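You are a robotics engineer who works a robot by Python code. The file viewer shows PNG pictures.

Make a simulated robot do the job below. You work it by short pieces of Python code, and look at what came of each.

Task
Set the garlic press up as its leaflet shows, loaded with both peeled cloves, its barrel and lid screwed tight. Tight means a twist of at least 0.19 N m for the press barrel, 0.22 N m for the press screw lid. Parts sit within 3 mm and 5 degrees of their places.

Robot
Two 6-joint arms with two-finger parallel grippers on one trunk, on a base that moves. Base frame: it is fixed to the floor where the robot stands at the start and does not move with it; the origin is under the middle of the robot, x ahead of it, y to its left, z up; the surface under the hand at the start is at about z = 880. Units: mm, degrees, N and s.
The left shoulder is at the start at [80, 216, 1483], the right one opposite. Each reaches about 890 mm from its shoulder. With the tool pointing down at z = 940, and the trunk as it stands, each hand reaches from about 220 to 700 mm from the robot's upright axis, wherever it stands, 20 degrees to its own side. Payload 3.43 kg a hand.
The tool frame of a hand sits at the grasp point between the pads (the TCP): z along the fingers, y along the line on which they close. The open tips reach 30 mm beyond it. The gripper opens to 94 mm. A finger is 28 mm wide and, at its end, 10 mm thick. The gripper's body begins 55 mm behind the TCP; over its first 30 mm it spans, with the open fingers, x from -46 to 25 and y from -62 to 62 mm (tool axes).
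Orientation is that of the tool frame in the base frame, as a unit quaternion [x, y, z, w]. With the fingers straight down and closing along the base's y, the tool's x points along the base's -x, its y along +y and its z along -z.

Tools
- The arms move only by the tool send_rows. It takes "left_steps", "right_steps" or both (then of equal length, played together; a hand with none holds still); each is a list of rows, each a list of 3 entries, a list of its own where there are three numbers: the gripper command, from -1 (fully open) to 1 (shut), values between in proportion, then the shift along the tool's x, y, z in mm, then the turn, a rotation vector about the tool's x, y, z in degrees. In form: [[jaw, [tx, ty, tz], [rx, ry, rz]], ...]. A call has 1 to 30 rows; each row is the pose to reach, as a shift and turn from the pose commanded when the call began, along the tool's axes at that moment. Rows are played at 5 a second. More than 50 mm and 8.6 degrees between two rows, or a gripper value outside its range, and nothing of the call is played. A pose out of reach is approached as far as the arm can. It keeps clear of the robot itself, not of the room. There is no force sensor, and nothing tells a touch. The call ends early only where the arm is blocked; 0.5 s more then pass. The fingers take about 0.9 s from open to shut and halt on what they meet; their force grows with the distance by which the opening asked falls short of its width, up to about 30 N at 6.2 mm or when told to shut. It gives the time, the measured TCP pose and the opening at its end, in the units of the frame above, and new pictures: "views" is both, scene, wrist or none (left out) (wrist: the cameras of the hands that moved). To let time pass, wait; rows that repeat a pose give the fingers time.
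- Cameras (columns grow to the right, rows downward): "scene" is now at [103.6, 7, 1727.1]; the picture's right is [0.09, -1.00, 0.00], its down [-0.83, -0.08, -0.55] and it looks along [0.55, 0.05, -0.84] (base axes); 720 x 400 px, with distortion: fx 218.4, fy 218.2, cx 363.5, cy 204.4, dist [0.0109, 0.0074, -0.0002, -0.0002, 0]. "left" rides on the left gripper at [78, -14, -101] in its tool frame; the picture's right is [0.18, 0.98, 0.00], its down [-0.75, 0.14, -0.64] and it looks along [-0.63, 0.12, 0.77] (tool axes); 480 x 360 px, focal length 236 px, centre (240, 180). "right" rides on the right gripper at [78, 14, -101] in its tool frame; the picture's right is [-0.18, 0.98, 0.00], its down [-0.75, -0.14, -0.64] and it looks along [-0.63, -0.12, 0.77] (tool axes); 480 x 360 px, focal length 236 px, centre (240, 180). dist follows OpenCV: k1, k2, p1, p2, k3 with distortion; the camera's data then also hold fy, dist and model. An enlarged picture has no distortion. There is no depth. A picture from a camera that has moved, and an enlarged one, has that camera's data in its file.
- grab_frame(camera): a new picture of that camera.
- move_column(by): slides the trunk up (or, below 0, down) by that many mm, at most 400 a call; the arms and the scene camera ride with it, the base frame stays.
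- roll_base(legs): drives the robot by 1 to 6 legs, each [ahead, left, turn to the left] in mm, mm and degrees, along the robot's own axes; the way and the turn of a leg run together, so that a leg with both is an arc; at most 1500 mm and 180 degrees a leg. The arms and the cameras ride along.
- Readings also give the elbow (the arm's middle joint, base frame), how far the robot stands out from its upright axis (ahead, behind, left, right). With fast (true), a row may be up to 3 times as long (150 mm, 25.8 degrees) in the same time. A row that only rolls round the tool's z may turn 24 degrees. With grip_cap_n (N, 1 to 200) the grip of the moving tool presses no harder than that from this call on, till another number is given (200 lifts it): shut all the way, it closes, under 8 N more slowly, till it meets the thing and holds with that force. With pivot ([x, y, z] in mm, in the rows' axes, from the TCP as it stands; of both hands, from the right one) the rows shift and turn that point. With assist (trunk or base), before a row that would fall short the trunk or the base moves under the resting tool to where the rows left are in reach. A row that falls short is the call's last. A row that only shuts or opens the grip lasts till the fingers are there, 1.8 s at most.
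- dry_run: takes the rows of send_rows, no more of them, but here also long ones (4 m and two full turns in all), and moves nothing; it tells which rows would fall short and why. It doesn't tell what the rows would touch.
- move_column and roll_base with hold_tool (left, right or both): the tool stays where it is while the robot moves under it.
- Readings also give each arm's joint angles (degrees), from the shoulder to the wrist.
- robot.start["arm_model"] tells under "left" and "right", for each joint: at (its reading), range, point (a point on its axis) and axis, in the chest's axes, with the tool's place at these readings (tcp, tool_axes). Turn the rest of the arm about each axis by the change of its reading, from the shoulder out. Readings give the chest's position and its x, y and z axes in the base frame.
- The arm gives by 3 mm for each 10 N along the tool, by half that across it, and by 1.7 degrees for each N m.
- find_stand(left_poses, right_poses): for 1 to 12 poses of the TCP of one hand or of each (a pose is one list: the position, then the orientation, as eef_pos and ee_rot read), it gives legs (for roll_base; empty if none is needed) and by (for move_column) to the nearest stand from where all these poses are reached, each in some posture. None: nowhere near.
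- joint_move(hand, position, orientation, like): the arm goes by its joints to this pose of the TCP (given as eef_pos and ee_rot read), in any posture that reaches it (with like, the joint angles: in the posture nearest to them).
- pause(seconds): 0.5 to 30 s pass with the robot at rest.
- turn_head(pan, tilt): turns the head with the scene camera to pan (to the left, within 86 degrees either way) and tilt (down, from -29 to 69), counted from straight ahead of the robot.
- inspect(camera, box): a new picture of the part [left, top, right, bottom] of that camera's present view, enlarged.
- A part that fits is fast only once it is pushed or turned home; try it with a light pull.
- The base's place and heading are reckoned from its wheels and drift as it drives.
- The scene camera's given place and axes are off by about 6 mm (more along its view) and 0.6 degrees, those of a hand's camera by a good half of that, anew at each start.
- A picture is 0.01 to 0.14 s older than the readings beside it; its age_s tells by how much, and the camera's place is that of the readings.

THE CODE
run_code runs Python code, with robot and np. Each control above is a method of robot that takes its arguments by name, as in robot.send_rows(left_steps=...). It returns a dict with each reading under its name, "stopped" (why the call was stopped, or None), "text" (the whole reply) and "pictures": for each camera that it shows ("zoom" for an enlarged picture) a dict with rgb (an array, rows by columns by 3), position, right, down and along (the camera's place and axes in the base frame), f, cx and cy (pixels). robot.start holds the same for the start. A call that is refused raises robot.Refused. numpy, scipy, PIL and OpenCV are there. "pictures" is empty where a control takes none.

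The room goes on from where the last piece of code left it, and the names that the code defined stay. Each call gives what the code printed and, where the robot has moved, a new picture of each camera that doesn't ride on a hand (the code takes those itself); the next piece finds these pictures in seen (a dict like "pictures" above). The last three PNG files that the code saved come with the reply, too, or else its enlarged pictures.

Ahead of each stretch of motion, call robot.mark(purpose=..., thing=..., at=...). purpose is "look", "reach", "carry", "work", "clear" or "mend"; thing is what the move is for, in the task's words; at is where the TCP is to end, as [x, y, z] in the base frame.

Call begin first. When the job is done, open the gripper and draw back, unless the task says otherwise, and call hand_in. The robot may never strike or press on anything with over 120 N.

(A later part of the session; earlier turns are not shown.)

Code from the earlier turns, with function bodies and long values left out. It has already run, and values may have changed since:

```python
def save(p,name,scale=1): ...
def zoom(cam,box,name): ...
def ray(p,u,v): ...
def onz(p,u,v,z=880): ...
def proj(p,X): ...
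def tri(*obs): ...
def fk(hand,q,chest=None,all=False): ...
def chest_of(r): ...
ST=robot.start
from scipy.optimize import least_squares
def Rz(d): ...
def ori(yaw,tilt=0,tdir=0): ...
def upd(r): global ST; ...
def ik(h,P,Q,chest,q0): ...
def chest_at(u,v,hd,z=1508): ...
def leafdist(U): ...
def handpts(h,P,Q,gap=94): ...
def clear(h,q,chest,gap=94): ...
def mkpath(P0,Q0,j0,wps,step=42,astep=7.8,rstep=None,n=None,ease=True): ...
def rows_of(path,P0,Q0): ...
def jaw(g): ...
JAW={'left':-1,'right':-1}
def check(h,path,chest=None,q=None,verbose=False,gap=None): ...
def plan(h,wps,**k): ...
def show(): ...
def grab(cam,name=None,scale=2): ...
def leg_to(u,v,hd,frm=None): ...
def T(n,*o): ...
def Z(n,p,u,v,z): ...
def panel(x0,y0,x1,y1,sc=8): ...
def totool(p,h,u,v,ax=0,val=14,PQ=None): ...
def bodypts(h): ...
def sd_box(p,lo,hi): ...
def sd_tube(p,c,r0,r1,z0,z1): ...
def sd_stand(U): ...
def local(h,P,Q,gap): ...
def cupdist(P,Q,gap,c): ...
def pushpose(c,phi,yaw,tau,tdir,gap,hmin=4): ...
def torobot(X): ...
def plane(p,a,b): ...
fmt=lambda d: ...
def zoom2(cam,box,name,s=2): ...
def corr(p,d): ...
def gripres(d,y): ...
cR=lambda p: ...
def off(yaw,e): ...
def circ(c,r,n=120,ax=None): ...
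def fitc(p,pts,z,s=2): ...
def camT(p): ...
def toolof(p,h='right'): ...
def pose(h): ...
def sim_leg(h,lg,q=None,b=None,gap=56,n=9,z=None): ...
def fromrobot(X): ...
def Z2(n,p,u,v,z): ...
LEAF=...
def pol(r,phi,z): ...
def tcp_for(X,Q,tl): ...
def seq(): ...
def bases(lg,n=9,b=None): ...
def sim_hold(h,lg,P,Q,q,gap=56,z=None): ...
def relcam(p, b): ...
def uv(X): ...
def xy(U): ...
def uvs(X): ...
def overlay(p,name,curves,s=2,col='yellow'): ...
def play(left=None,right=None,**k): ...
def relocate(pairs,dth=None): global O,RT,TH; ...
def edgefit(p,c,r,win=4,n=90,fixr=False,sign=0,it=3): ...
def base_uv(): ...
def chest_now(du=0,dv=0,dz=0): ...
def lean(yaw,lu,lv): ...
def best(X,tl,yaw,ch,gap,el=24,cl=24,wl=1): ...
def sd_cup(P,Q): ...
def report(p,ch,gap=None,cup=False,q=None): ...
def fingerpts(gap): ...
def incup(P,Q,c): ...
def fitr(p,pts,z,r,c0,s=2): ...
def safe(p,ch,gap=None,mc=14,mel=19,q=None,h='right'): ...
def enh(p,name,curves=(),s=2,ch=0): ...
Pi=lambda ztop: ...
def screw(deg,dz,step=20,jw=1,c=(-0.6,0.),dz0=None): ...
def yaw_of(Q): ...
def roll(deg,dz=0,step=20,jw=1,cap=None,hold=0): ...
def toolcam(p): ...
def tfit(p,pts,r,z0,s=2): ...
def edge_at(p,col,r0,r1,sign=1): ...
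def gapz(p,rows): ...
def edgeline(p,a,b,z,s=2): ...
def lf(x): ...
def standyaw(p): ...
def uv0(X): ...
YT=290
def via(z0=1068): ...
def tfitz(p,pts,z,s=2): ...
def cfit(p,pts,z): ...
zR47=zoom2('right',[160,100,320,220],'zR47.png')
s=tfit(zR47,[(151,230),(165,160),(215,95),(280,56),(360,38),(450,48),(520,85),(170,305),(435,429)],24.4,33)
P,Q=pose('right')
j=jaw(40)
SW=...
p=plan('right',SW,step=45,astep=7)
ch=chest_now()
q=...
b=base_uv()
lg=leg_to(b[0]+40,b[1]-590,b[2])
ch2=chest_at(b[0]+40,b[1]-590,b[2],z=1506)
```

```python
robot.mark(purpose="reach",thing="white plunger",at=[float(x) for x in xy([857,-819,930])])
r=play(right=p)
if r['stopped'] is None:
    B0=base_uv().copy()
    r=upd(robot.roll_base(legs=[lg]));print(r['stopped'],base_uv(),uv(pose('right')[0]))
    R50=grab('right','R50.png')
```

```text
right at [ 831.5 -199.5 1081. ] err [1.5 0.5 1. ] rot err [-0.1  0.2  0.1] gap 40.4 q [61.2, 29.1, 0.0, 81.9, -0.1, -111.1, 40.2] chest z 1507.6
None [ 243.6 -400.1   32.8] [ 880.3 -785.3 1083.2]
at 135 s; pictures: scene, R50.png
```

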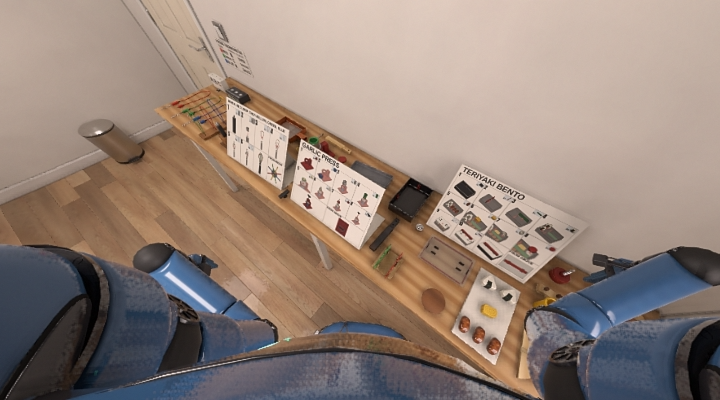

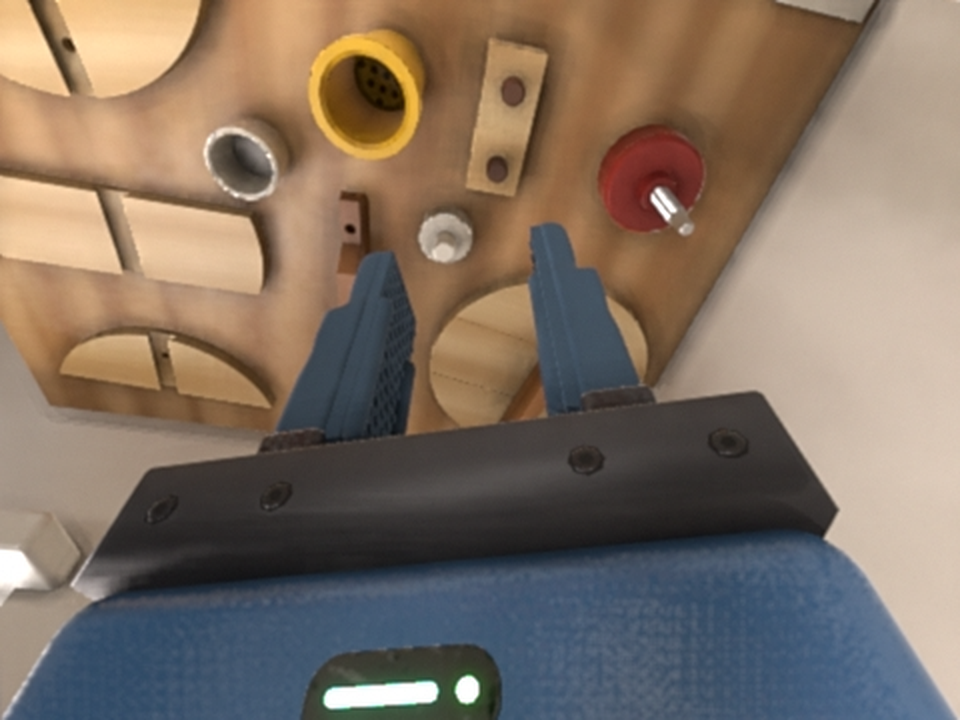

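```python
zR51=zoom2('right',[183,88,263,148],'zR51.png')
zR52=zoom2('right',[280,52,370,120],'zR52.png')
zR53=zoom2('right',[90,0,290,150],'zR53.png')
c=cR(R50)
for n,(u,v,z) in dict(plunger=(446,236,890),lid=(650,185,903),yellow=(365,95,940),leaf=(862,22,880),wall1=(880,5,878),wall2=(665,385,878),wood=(505,118,890),brown=(352,215,890),disc=(480,310,890),grey=(240,162,920)).items():
    print(n,uv(onz(c,u/2,v/2,z)))
```

```text
plunger [ 873.2 -850.8  890. ]
lid [ 987.2 -789.8  903. ]
yellow [ 826.  -765.3  940. ]
leaf [1070.8 -695.2  880. ]
wall1 [1076.3 -687.   878. ]
wall2 [1084.7 -960.4  878. ]
wood [ 895.8 -773.4  890. ]
brown [ 811.5 -847.9  890. ]
disc [ 906.6 -904.7  890. ]
grey [ 757.5 -815.   920. ]
at 135 s; pictures: zR51.png, zR52.png, zR53.png
```

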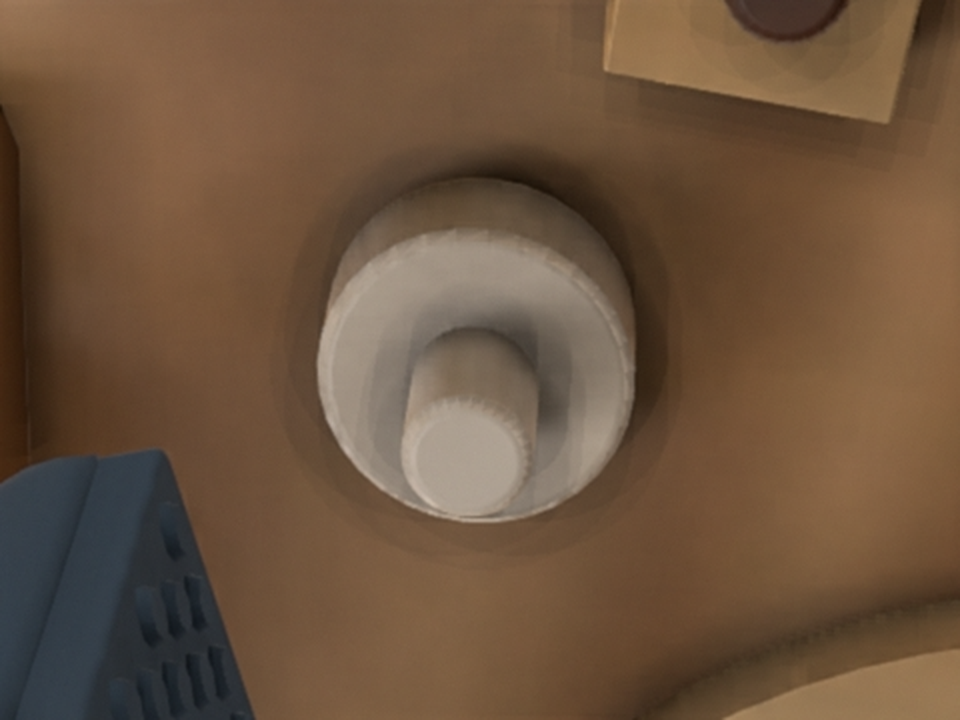

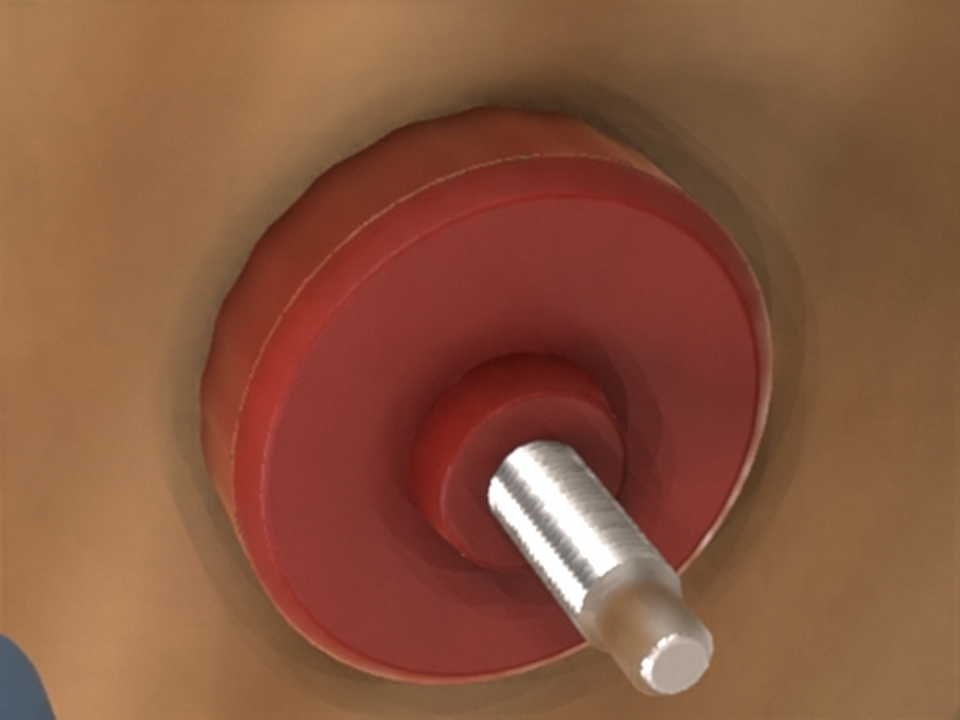

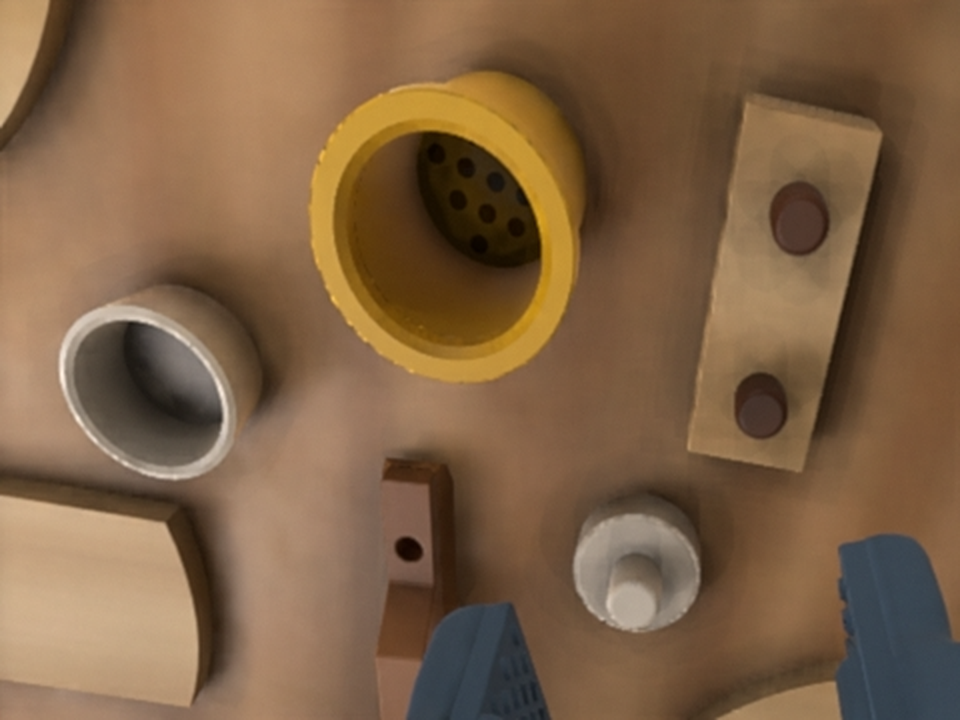

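```python
def wfit(p,pts,z):
    c=cR(p);X=np.array([uv(onz(c,u/2,v/2,z))[:2] for u,v in pts])
    k=least_squares(lambda x:np.linalg.norm(X-x[:2],axis=1)-x[2],[X[:,0].mean(),X[:,1].mean(),20]);return np.r_[k.x,np.abs(k.fun).max()]
def hfit(p,pts,cen,z0,r0):
    c=cR(p)
    def f(x):
        X=np.array([uv(onz(c,u/2,v/2,x[0]))[:2] for u,v in pts]);return np.linalg.norm(X-cen,axis=1)-x[1]
    k=least_squares(f,[z0,r0]);return np.r_[k.x,np.abs(k.fun).max()]
top=[(318,370),(335,295),(390,245),(465,229),(550,250),(615,310),(634,385),(610,455),(550,505),(480,521),(400,503),(340,440)]
bot=[(345,255),(400,198),(480,177),(560,205),(615,260)]
for z in (888,890,892,894):
    t=wfit(zR51,top,z);print(z,t,'bottom',hfit(zR51,bot,t[:2],878,17),'stem top',hfit(zR51,[(402,455),(467,400),(531,455),(467,517),(420,415),(513,415)],t[:2],910,7))
ltop=[(262,490),(285,370),(360,270),(460,212),(570,196),(680,235),(745,310),(757,390),(730,490),(560,652),(450,674),(340,650),(280,575)]
lsh=[(234,480),(252,370),(320,262),(420,188),(540,155),(650,172),(740,245),(772,360),(750,480),(440,684),(320,655),(250,565)]
lbot=[(201,395),(222,300),(268,228),(330,168),(405,126),(490,106),(570,116)]
for z in (902,904,906):
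    t=wfit(zR52,ltop,z);print(z,t,'shoulder',hfit(zR52,lsh,t[:2],900,29),'bot',hfit(zR52,lbot,t[:2],878,29))
    print('  boss',hfit(zR52,[(441,490),(460,435),(510,397),(570,395),(615,425),(625,470),(470,557),(510,569)],t[:2],914,11),'tip',hfit(zR52,[(650,675),(665,650),(690,642),(706,660),(695,683),(668,692)],t[:2],965,4),'step',hfit(zR52,[(580,615),(590,585),(620,562),(660,560),(680,582)],t[:2],950,5))
```

```text
888 [ 873.  -854.2   17.7    0.3] bottom [873.9  17.4   0.2] stem top [906.9   7.    0.3]
890 [ 873.  -853.3   17.6    0.3] bottom [876.   17.3   0.2] stem top [908.8   6.9   0.3]
892 [ 873.  -852.3   17.5    0.3] bottom [878.1  17.2   0.2] stem top [910.6   6.9   0.3]
894 [ 872.9 -851.3   17.4    0.3] bottom [880.2  17.1   0.2] stem top [912.5   6.8   0.3]
902 [ 991.1 -791.7   27.3    0.6] shoulder [899.   30.1   0.7] bot [877.4  29.6   0.5]
  boss [912.    9.9   0.4] tip [959.5   2.6   0.4] step [945.8   5.2   0.5]
904 [ 990.2 -791.1   27.1    0.6] shoulder [901.   29.9   0.7] bot [879.6  29.4   0.5]
  boss [913.9   9.9   0.4] tip [961.1   2.6   0.4] step [947.5   5.2   0.5]
906 [ 989.3 -790.6   26.9    0.6] shoulder [903.   29.7   0.7] bot [881.7  29.1   0.4]
  boss [915.8   9.8   0.4] tip [962.7   2.5   0.4] step [949.2   5.1   0.5]
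at 135 s; pictures: none, as the robot has not moved
```

```python
j=jaw(32)
p=plan('right',[(xy([875,-838,1015]),ori(YT),j),(xy([873,-852.3,960]),ori(YT),j)],step=40,astep=7)
safe(p+[(xy([873,-852.3,928]),ori(YT),j)],chest_now(),32)
robot.mark(purpose="reach",thing="white plunger",at=[float(x) for x in xy([873,-852.3,928])])
r=play(right=p)
zR54=zoom2('right',[180,85,300,175],'zR54.png')
R51=grab('right','R51.png')
```

```text
rows 6 ok True err 0.0 min elbow 40.7 clear [326.8 169.2 137.4  91. ] j5 -108..-77 j7 35..39 j1 63..68
right at [ 876.2 -853.3  957.5] err [ 3.2 -1.  -2.5] rot err [0.2 0.  0.1] gap 32.1 q [67.8, 34.7, 0.0, 50.0, 0.3, -84.8, 34.7] chest z 1506.7
at 138 s; pictures: scene, zR54.png, R51.png
```

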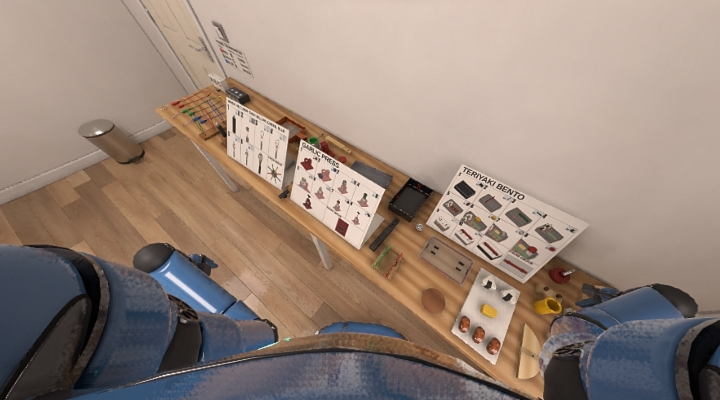

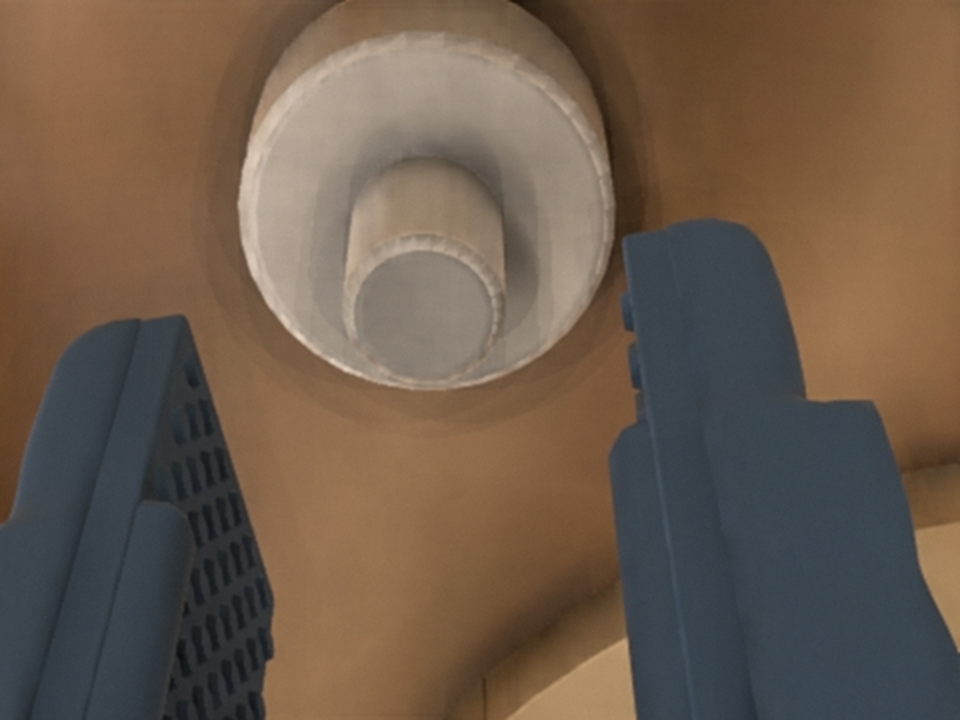

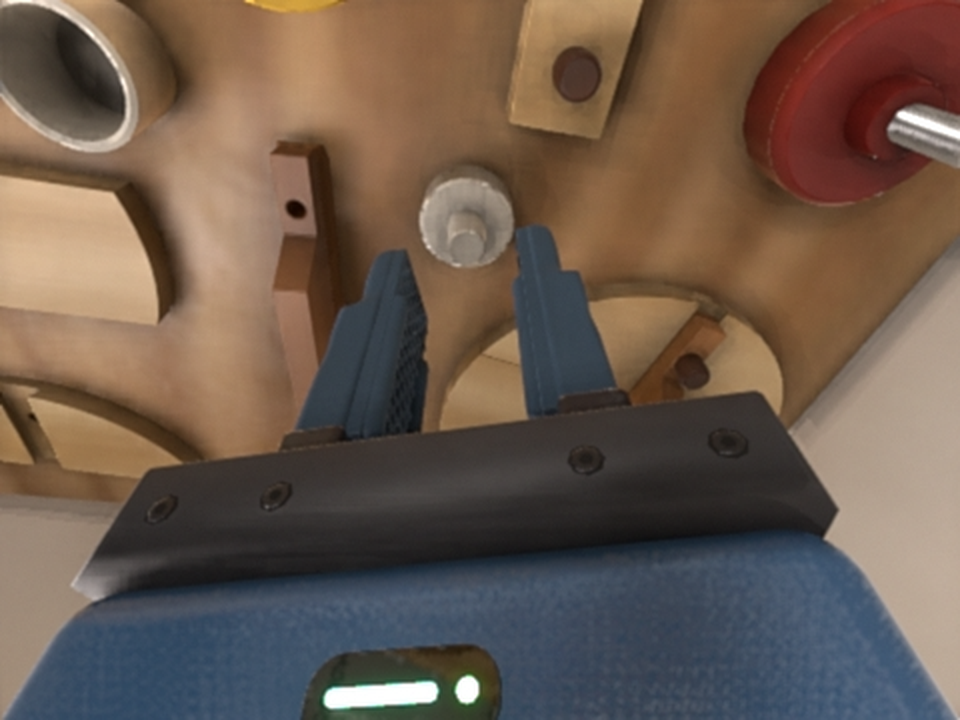

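```python
top=[(238,205),(250,140),(290,85),(350,46),(425,31),(500,46),(565,95),(603,160),(614,220),(590,300),(535,358),(440,389),(350,374),(280,322)]
print(tfit(zR54,top,17.5,66))
stop=[(343,305),(362,260),(420,234),(480,255),(505,305),(490,355),(425,388),(362,360)]
print(tfit(zR54,stop,6.95,48))
for z in (64,66,68): print(z,cfit(zR54,top,z),cfit(zR54,stop,z-18))
```

```text
[ 1.8 -1.6 66.3  0.1]
[ 3.  -1.1 45.5  0.2]
64 [ 2.8 -1.3 17.3  0.1] [ 2.7 -1.2  7.   0.2]
66 [ 1.9 -1.5 17.5  0.1] [ 1.8 -1.4  7.1  0.2]
68 [ 1.1 -1.7 17.7  0.1] [ 0.8 -1.6  7.2  0.2]
at 138 s; pictures: none, as the robot has not moved
```

```python
j=JAW['right']
rows=[[j,[1.2,-.6,13],[0,0,0]],[j,[1.8,-.9,25],[0,0,0]],[j,[1.8,-.9,29.5],[0,0,0]],[1,[1.8,-.9,29.5],[0,0,0]]]
r=upd(robot.send_rows(right_steps=rows,grip_cap_n=14));JAW['right']=1
print(uv(pose('right')[0]),r['right_finger_gap'],r['stopped'])
zR55=zoom2('right',[180,85,300,175],'zR55.png')
```

```text
[ 872.5 -850.   928.3] 12.7 None
at 141 s; pictures: scene, zR55.png
```

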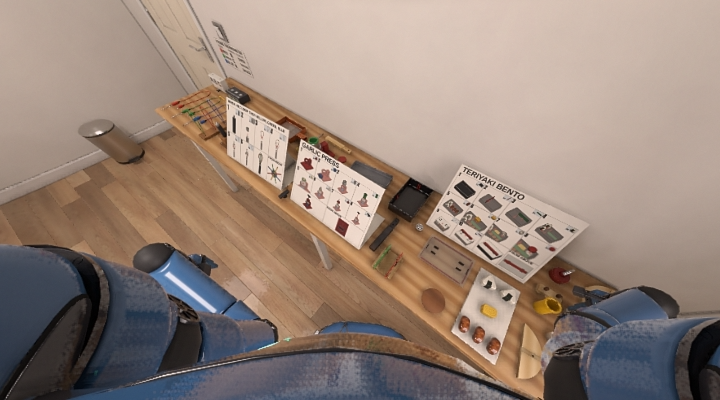

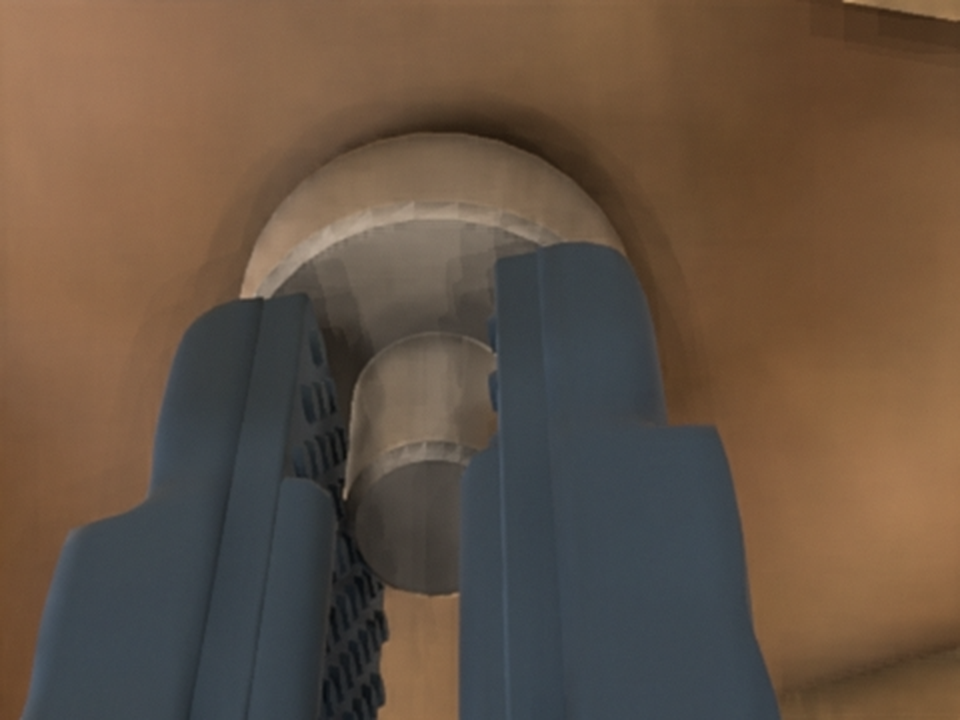

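```python
p=plan('right',[(xy([872,-848,985]),ori(YT),1),(xy([876,-790,1082]),ori(YT),1)],step=42,astep=7)
ok=safe(p,chest_now(),14)
robot.mark(purpose="carry",thing="white plunger",at=[float(x) for x in xy([873,402,1036])])
r=play(right=p)
print(r['right_finger_gap'])
lg=leg_to(*B0);print(lg)
sim_leg('right',lg,gap=14,n=6)
if r['stopped'] is None and r['right_finger_gap']>10:
    r=upd(robot.roll_base(legs=[lg]));print(r['stopped'],base_uv(),uv(pose('right')[0]))
    R52=grab('right','R52.png')
```

```text
rows 6 ok True err 0.0 min elbow 49.1 clear [327.9 173.5 137.3  96.7] j5 -111..-84 j7 35..41 j1 62..68
right at [ 875.6 -788.1 1080.9] err [-0.4  1.9 -1.1] rot err [ 0.4 -0.   0.1] gap 12.7 q [61.8, 28.7, 0.0, 82.5, 0.2, -111.4, 40.7] chest z 1506.7
12.7
[284.7084147041837, 529.4086011734955, -1.0999999999999979]
  base [ 243.6 -400.1   32.8] tcp [ 878.5 -787.4 1082.1] [327.  183.6 134.3  93.5] umax 953
  base [ 234.3 -280.2   32.6] tcp [ 867.7 -670.  1082.1] [335.8 163.  106.8  58.4] umax 942
  base [ 225.5 -160.3   32.4] tcp [ 857.4 -552.5 1082.1] [280.1 170.7 115.7  66.2] umax 932
  base [217.2 -40.4  32.1] tcp [ 847.6 -435.  1082.1] [189.8 178.2 124.3  74.9] umax 922
  base [209.3  79.6  31.9] tcp [ 838.2 -317.4 1082.1] [134.  110.7 132.5  83.1] umax 912
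  base [201.9 199.6  31.7] tcp [ 829.2 -199.9 1082.1] [133.2  56.9  89.6  53.9] umax 903
None [201.4 203.7  31.4] [ 829.8 -195.9 1080.1]
at 146 s; pictures: scene, R52.png
```

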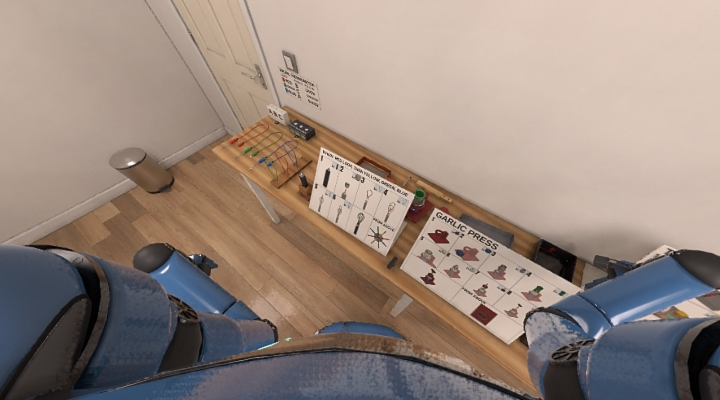

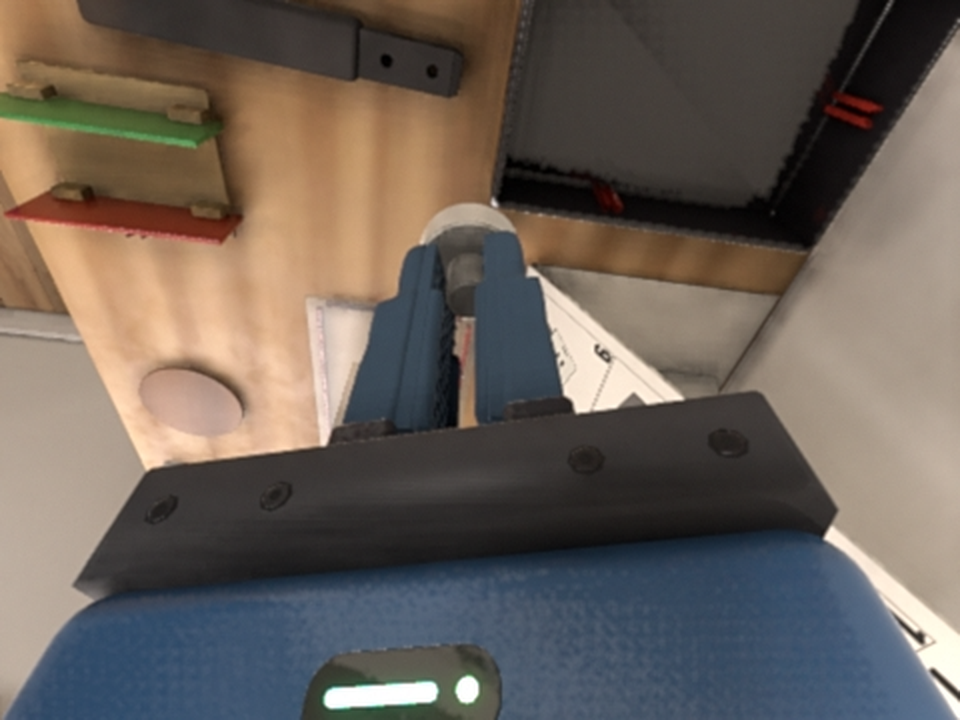

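```python
wps=via()[1:]+[(xy([880,375,1104]),ori(YT),1),(xy([873.5,400,1084]),ori(YT),1)]
p=plan('right',wps,step=45,astep=7)
if safe(p,chest_now(),14):
    r=play(right=p)
    zR56=zoom2('right',[170,55,310,160],'zR56.png')
    R53=grab('right','R53.png')
```

```text
rows 16 ok True err 0.0 min elbow 56.6 clear [98.7 42.3 87.3 54.1] j5 -113..-100 j7 43..105 j1 -3..59
right at [ 872.8  402.7 1084. ] err [-0.7  2.7 -0. ] rot err [ 0.1 -0.1  0. ] gap 12.7 q [-3.0, 43.3, 0.0, 57.3, 0.0, -100.3, 104.6] chest z 1507.6
at 150 s; pictures: scene, zR56.png, R53.png
```

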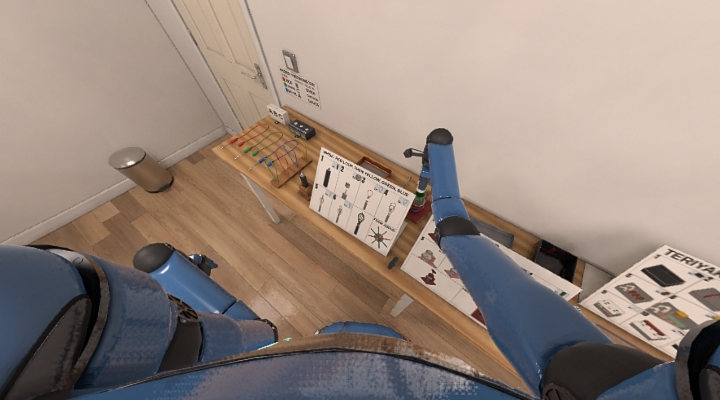

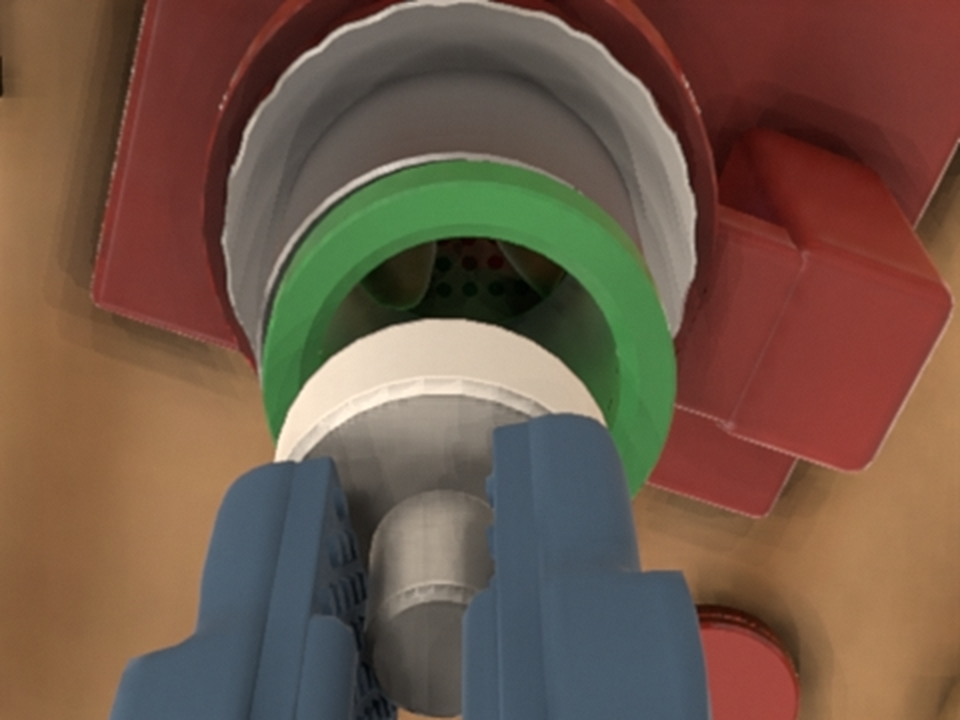

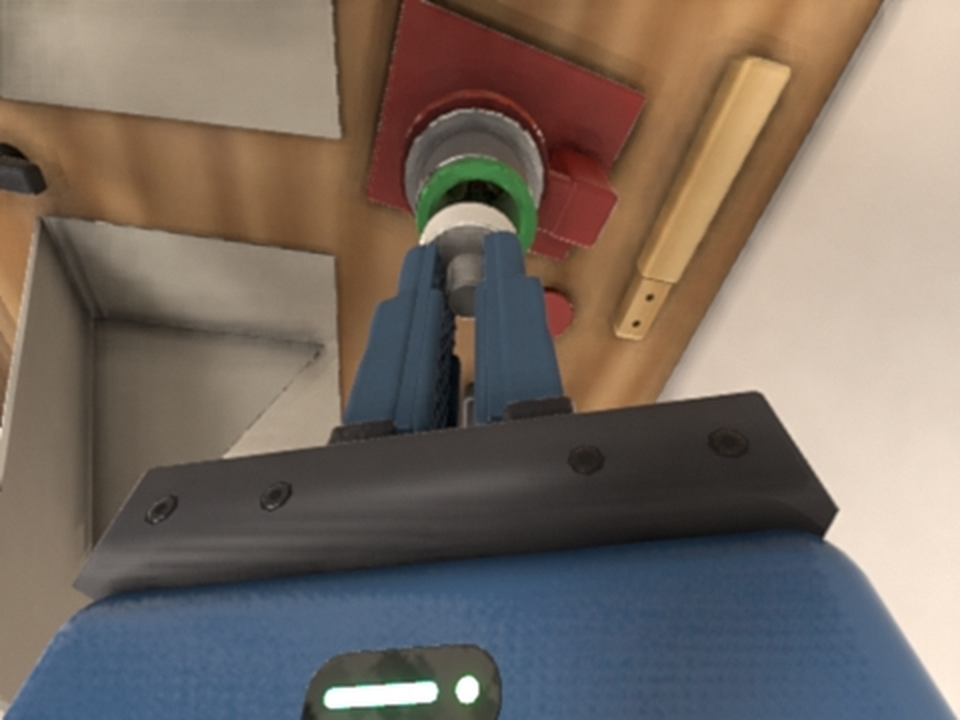

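```python
sp=[(265,385),(280,315),(320,247),(380,201),(460,181),(540,195),(610,245),(660,315),(676,385),(665,445),(636,495),(272,432)]
s=tfit(zR56,sp,24.4,80);print('sleeve',s)
bp=[(325,340),(360,280),(410,248),(470,236),(540,253),(595,300),(620,370)]
print('bore',tfit(zR56,bp,18.2,82),cfit(zR56,bp,s[2]+2))
pb=[(280,438),(310,375),(370,335),(440,318),(510,331),(570,370),(603,420)]
print('pl bottom',tfit(zR56,pb,17.3,50),cfit(zR56,pb,50))
pt=[(290,455),(320,420),(360,394),(440,377),(510,390),(550,412)]
print('pl top',tfit(zR56,pt,17.5,37),cfit(zR56,pt,37))
st=[(368,630),(385,600),(430,583),(465,588),(375,680),(410,710),(440,716)]
print('stem top',tfit(zR56,st,6.95,18),cfit(zR56,st,18.5))
print('stem base',cfit(zR56,[(370,545),(390,510),(440,490),(485,503)],36.5))
print('disc at grasp',tfit(zR55,[(243,290),(275,210),(350,150),(435,131),(520,148),(590,200),(622,248)],17.3,50))
c=cR(R53);print([uv(onz(c,u/2,v/2,z)) for u,v,z in [(335,255,881),(341,138,881)]], wfit(zR56,sp,1003.5))
```

```text
sleeve [-6.1  1.  82.7  0.6]
bore [-6.5  1.  85.7  0.1] [-6.1  1.  18.1  0.1]
pl bottom [-0.9 -0.6 50.7  0.2] [-0.5 -0.6 17.2  0.2]
pl top [-4.5 -1.6 45.2  0. ] [ 0.  -0.6 16.5  0. ]
stem top [-2.3 -0.8 21.5  0.2] [-0.4 -0.4  6.8  0.2]
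stem base [-1.3 -0.8  7.   0. ]
disc at grasp [-1.3 -0.8 51.7  0.1]
[array([789.9, 306.5, 881. ]), array([795.3, 385.8, 881. ])] [875.8 398.5  24.1   0.6]
at 150 s; pictures: none, as the robot has not moved
```

```python
rows=[[1,[-3,1,9],[0,0,0]],[1,[-4.7,1.5,19],[0,0,0]],[1,[-5,1.6,25],[0,0,0]]]
r=upd(robot.send_rows(right_steps=rows))
print(uv(pose('right')[0]),r['right_finger_gap'],r['stopped'])
zR57=zoom2('right',[185,75,285,150],'zR57.png')
```

```text
[ 877.5  395.5 1060.6] 12.7 None
at 151 s; pictures: scene, zR57.png
```

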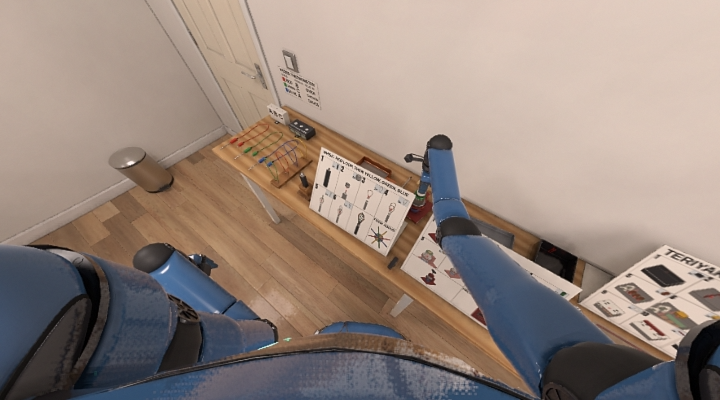

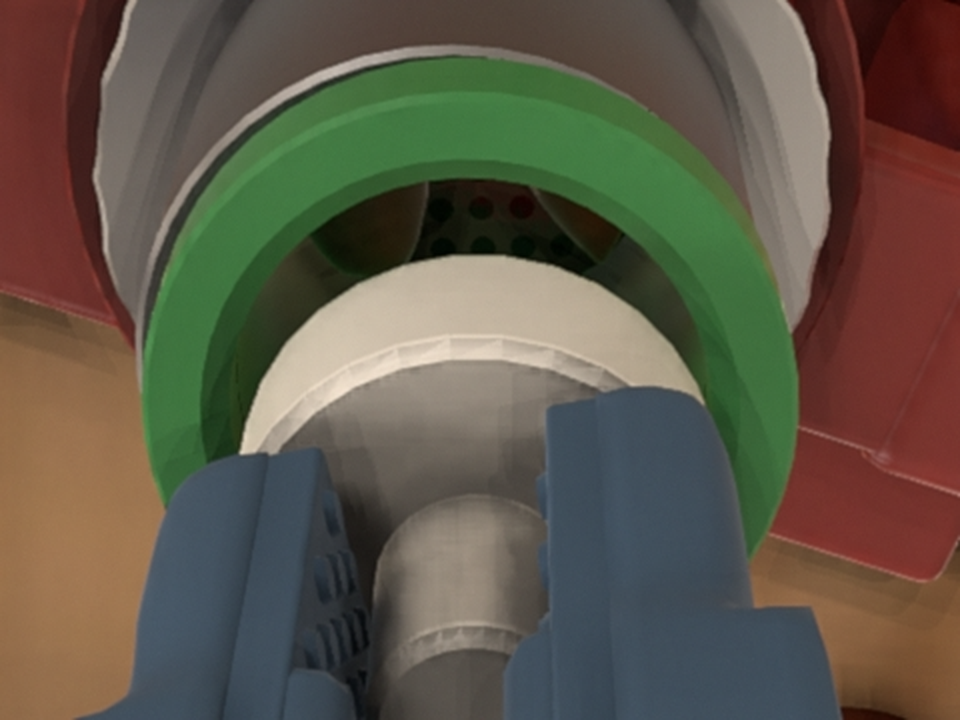

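```python
sp=[(143,400),(155,310),(200,222),(275,150),(370,103),(460,90),(560,104),(660,155),(740,232),(788,330),(798,410),(785,490),(750,555),(162,503)]
s=tfit(zR57,sp,24.4,57);print('sleeve',s,cfit(zR57,sp,57))
ip=[(202,400),(225,305),(285,228),(370,175),(460,160),(560,176),(650,228),(715,305),(738,400)]
print('chamfer',cfit(zR57,ip,s[2]))
pb=[(245,440),(275,360),(340,292),(410,262),(475,254),(550,265),(620,300),(675,352),(703,400)]
print('pl bottom',tfit(zR57,pb,17.3,50),cfit(zR57,pb,50))
```

```text
sleeve [ 0.7 -1.1 57.2  0.2] [ 0.8 -1.  24.4  0.2]
chamfer [ 0.5 -1.  20.1  0.1]
pl bottom [-1.1 -0.6 51.2  0.1] [-0.5 -0.5 17.2  0.1]
at 151 s; pictures: none, as the robot has not moved
```

```python
rows=[[1,[1.3,-.5,3],[0,0,0]],[1,[1.3,-.5,7],[0,0,0]],[1,[1.3,-.5,12],[0,0,0]],[1,[1.3,-.5,18],[0,0,0]],[1,[1.3,-.5,24],[0,0,0]]]
r=upd(robot.send_rows(right_steps=rows))
print(uv(pose('right')[0]),r['right_finger_gap'],r['stopped'])
zR58=zoom2('right',[185,85,285,160],'zR58.png')
```

```text
[ 876.   397.3 1036.2] 12.7 None
at 152 s; pictures: scene, zR58.png
```

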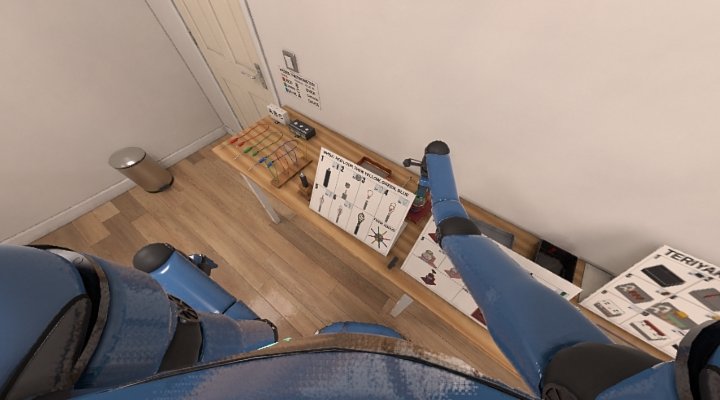

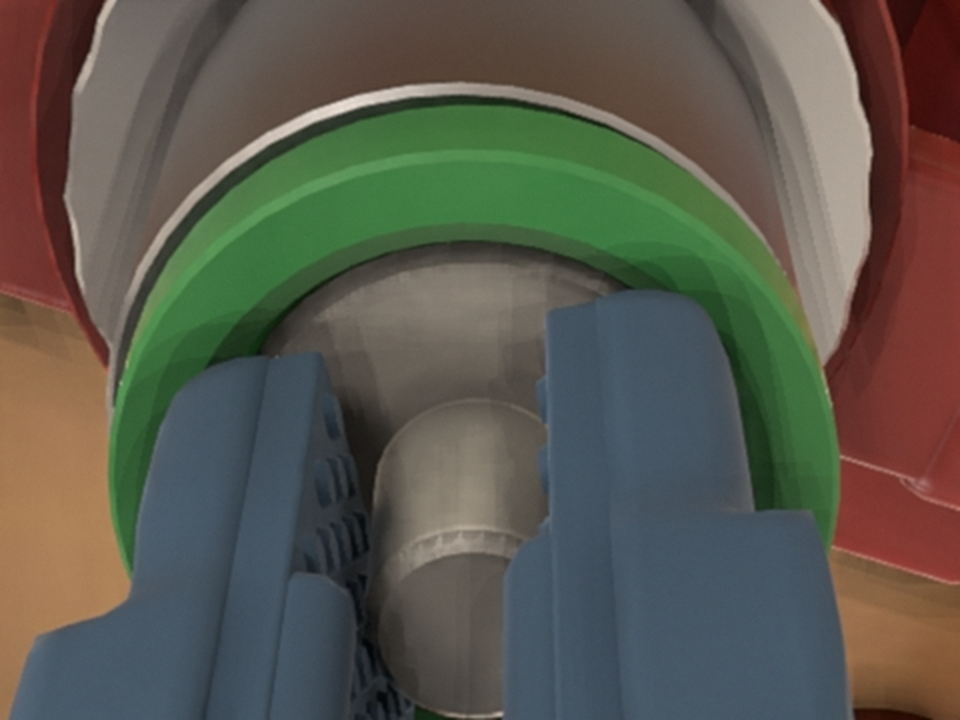

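```python
P,Q=pose('right')
robot.mark(purpose="clear",thing="white plunger",at=[float(x) for x in P+[0,0,60]])
j=jaw(34);j2=jaw(50)
rows=[[j,[0,0,0],[0,0,0]],[j,[0,0,0],[0,0,0]],[j,[-1,0,-14],[0,0,0]],[j2,[-7,1,-38],[0,0,0]],[j2,[-18,2,-62],[0,0,0]]]
r=upd(robot.send_rows(right_steps=rows));JAW['right']=j2
print(uv(pose('right')[0]),r['right_finger_gap'],r['stopped'])
zR59=zoom2('right',[170,40,310,145],'zR59.png')
R54=grab('right','R54.png')
```

```text
[ 884.4  382.6 1098.8] 49.8 None
at 154 s; pictures: scene, zR59.png, R54.png
```

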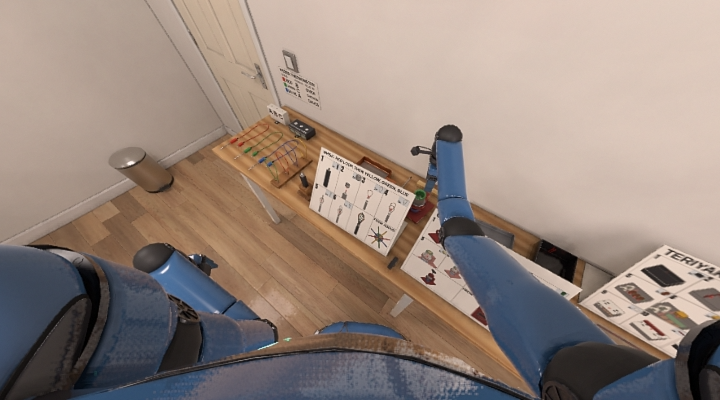

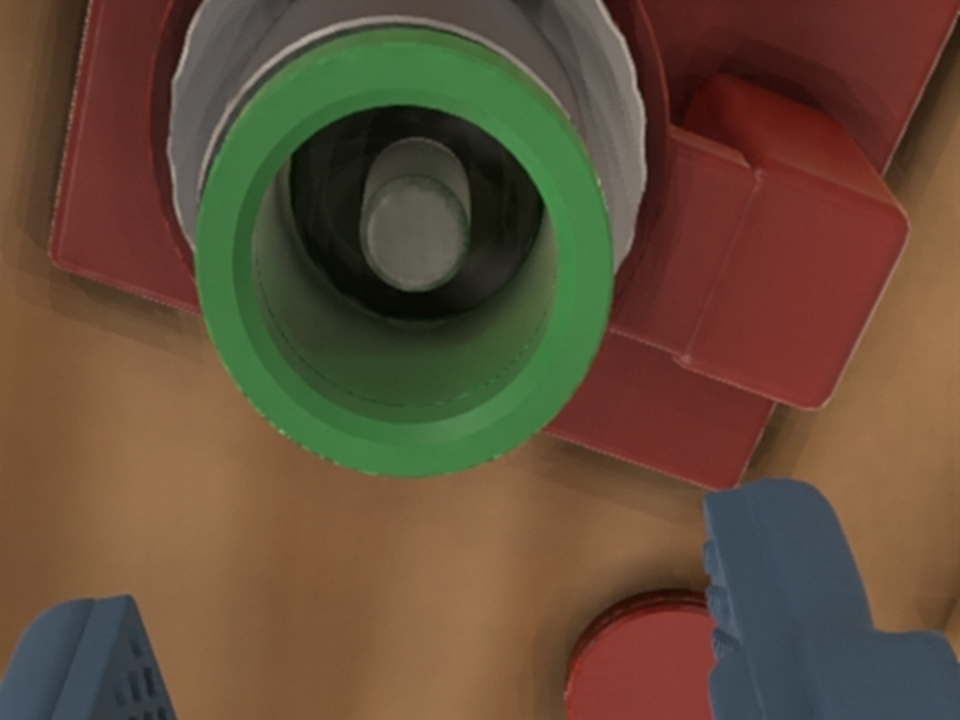

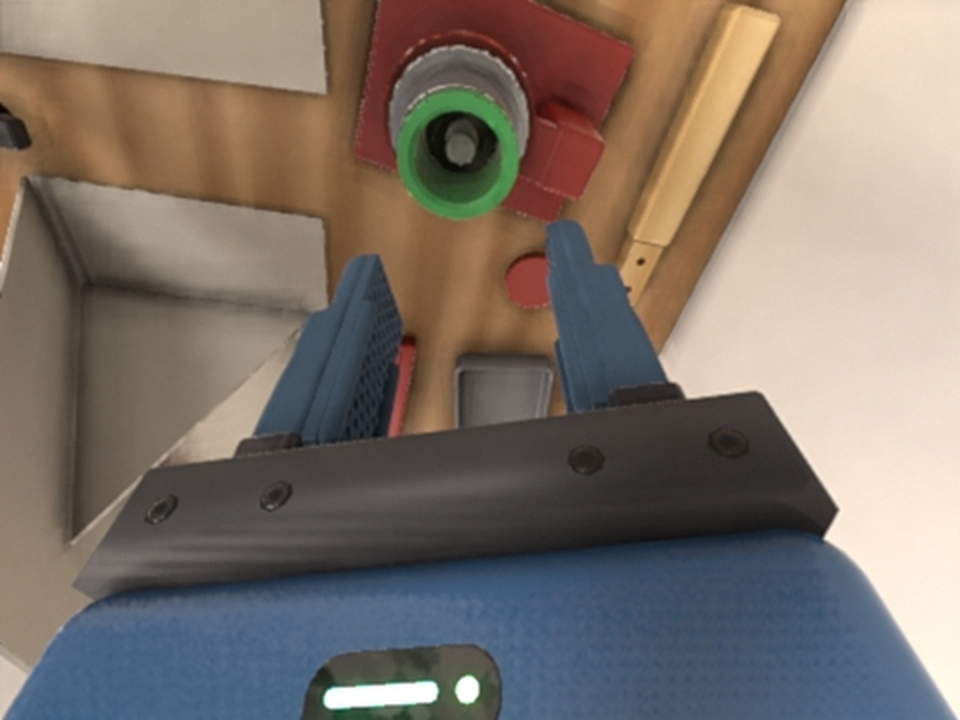

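```python
sp=[(195,255),(212,170),(260,95),(330,52),(405,40),(490,60),(560,115),(603,195),(613,270),(590,370),(520,445),(410,477),(300,445),(225,360)]
s=tfit(zR59,sp,24.4,95);print(s)
st=[(362,232),(380,190),(418,174),(456,192),(470,232),(455,275),(415,292),(376,272)]
print(tfit(zR59,st,6.95,115))
for z in (105,110,115,120): print(z-s[2],cfit(zR59,st,z))
dp=[(290,185),(305,250),(350,300),(415,320),(480,303),(530,255),(545,205)]
for z in (125,130,135,140): print(z-s[2],cfit(zR59,dp,z))
print(wfit(zR59,sp,1003.5))
```

```text
[16.6 -2.3 95.4  0.3]
[  67.7   16.9 -100.7    0. ]
9.619488129563933 [18.3 -1.   6.6  0.2]
14.619488129563933 [16.9 -1.4  6.8  0.2]
19.619488129563933 [15.5 -1.8  7.   0.2]
24.619488129563933 [14.2 -2.2  7.1  0.2]
29.619488129563933 [18.2 -1.4 16.7  0.2]
34.61948812956393 [16.9 -1.7 17.1  0.2]
39.61948812956393 [15.7 -2.1 17.5  0.2]
44.61948812956393 [14.4 -2.5 17.8  0.2]
[876.7 397.5  24.4   0.3]
at 154 s; pictures: none, as the robot has not moved
```

```python
relocate([((876.5,397.7),(873.3,402))],dth=0)
j=JAW['right']
SW=[(xy([897,290,1104]),ori(YT),j),(xy([915,90,1100]),ori(YT),j),(xy([875,-115,1092]),ori(YT),j),(xy([830,-195,1082]),ori(YT),j)]
p=plan('right',SW,step=45,astep=7)
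print(safe(p,chest_now(),50))
q=np.array(ST['right_joint angles']);ch=chest_now()
for P_,Q_,_ in p: q,e=ik('right',P_,Q_,ch,q)
b=base_uv();print(b);lg=leg_to(279,-486,32);print(lg)
sim_leg('right',lg,q=q,gap=50)
ch2=chest_at(279,-486,32,z=1506)
for yw in (0,30,60,90):
    qq,e=ik('right',xy([987.6,-787.2,914]),ori(yw),ch2,q);print(yw,qq,e)
c=cR(R50);print([uv(onz(c,u/2,v/2,878)) for u,v in [(50,405),(280,432)]])
```

```text
shift [-3.2  4.3] turn 0.00 res [[0.0, 0.0]]
rows 15 ok True err 0.0 min elbow 63.5 clear [99.6 43.6 85.6 53.2] j5 -113..-105 j7 40..100 j1 1..62
True
[198.1 208.2  31.5]
[-296.5072587132073, -632.8997542080679, 0.5000000000000036]
  base [198.1 208.2  31.5] tcp [ 826.4 -198.4 1084.3] [136.8  60.1  87.2  52. ] umax 900
  base [207.9 121.4  31.6] tcp [ 836.6 -284.6 1084.3] [128.9  88.9 135.1  75.4] umax 911
  base [217.8  34.6  31.6] tcp [ 846.9 -370.7 1084.3] [147.9 146.8 126.1  66.4] umax 921
  base [227.7 -52.2  31.7] tcp [ 857.3 -456.8 1084.3] [197.1 172.4 117.   57.4] umax 931
  base [ 237.8 -139.    31.8] tcp [ 867.9 -542.9 1084.3] [262.8 164.7 107.9  48.2] umax 942
  base [ 248.  -225.8   31.8] tcp [ 878.5 -629.  1084.3] [326.2 157.1  98.7  39. ] umax 952
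  base [ 258.2 -312.5   31.9] tcp [ 889.1 -715.1 1084.3] [317.1 153.   94.   39.3] umax 963
  base [ 268.6 -399.3   31.9] tcp [ 899.9 -801.1 1084.3] [307.8 179.2 129.9  92.1] umax 974
  base [ 279. -486.   32.] tcp [ 910.8 -887.2 1084.3] [302.3 225.2 193.7 147.1] umax 985
0 [ 49.   39.5   0.   33.   -0.  -72.5 -16.9] 1.5495610484277032e-11
30 [ 49.   39.5   0.   33.   -0.  -72.5 -46.9] 7.580789655412807e-11
60 [ 49.   39.5   0.   33.   -0.  -72.5 -76.9] 1.8311033047582957e-10
90 [  48.9   39.5    0.    33.    -0.   -72.5 -106.9] 5.712120764762126e-12
[array([  536.9, -1085.3,   878. ]), array([  741.2, -1084.4,   878. ])]
at 154 s; pictures: none, as the robot has not moved
```

```python
robot.mark(purpose="reach",thing="press screw lid",at=[float(x) for x in xy([987.6,-787.2,914])])
r=play(right=p)
if r['stopped'] is None:
    B0=base_uv().copy()
    r=upd(robot.roll_base(legs=[lg]));print(r['stopped'],base_uv(),uv(pose('right')[0]))
    R55=grab('right','R55.png')
```

```text
right at [ 829.1 -197.1 1081.5] err [-0.9 -2.1 -0.5] rot err [ 0.1 -0.1  0.1] gap 49.8 q [62.3, 29.4, 0.0, 81.4, 0.3, -110.8, 39.4] chest z 1507.6
None [ 279.9 -497.    32.7] [ 917.7 -892.  1082.3]
at 163 s; pictures: scene, R55.png
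```

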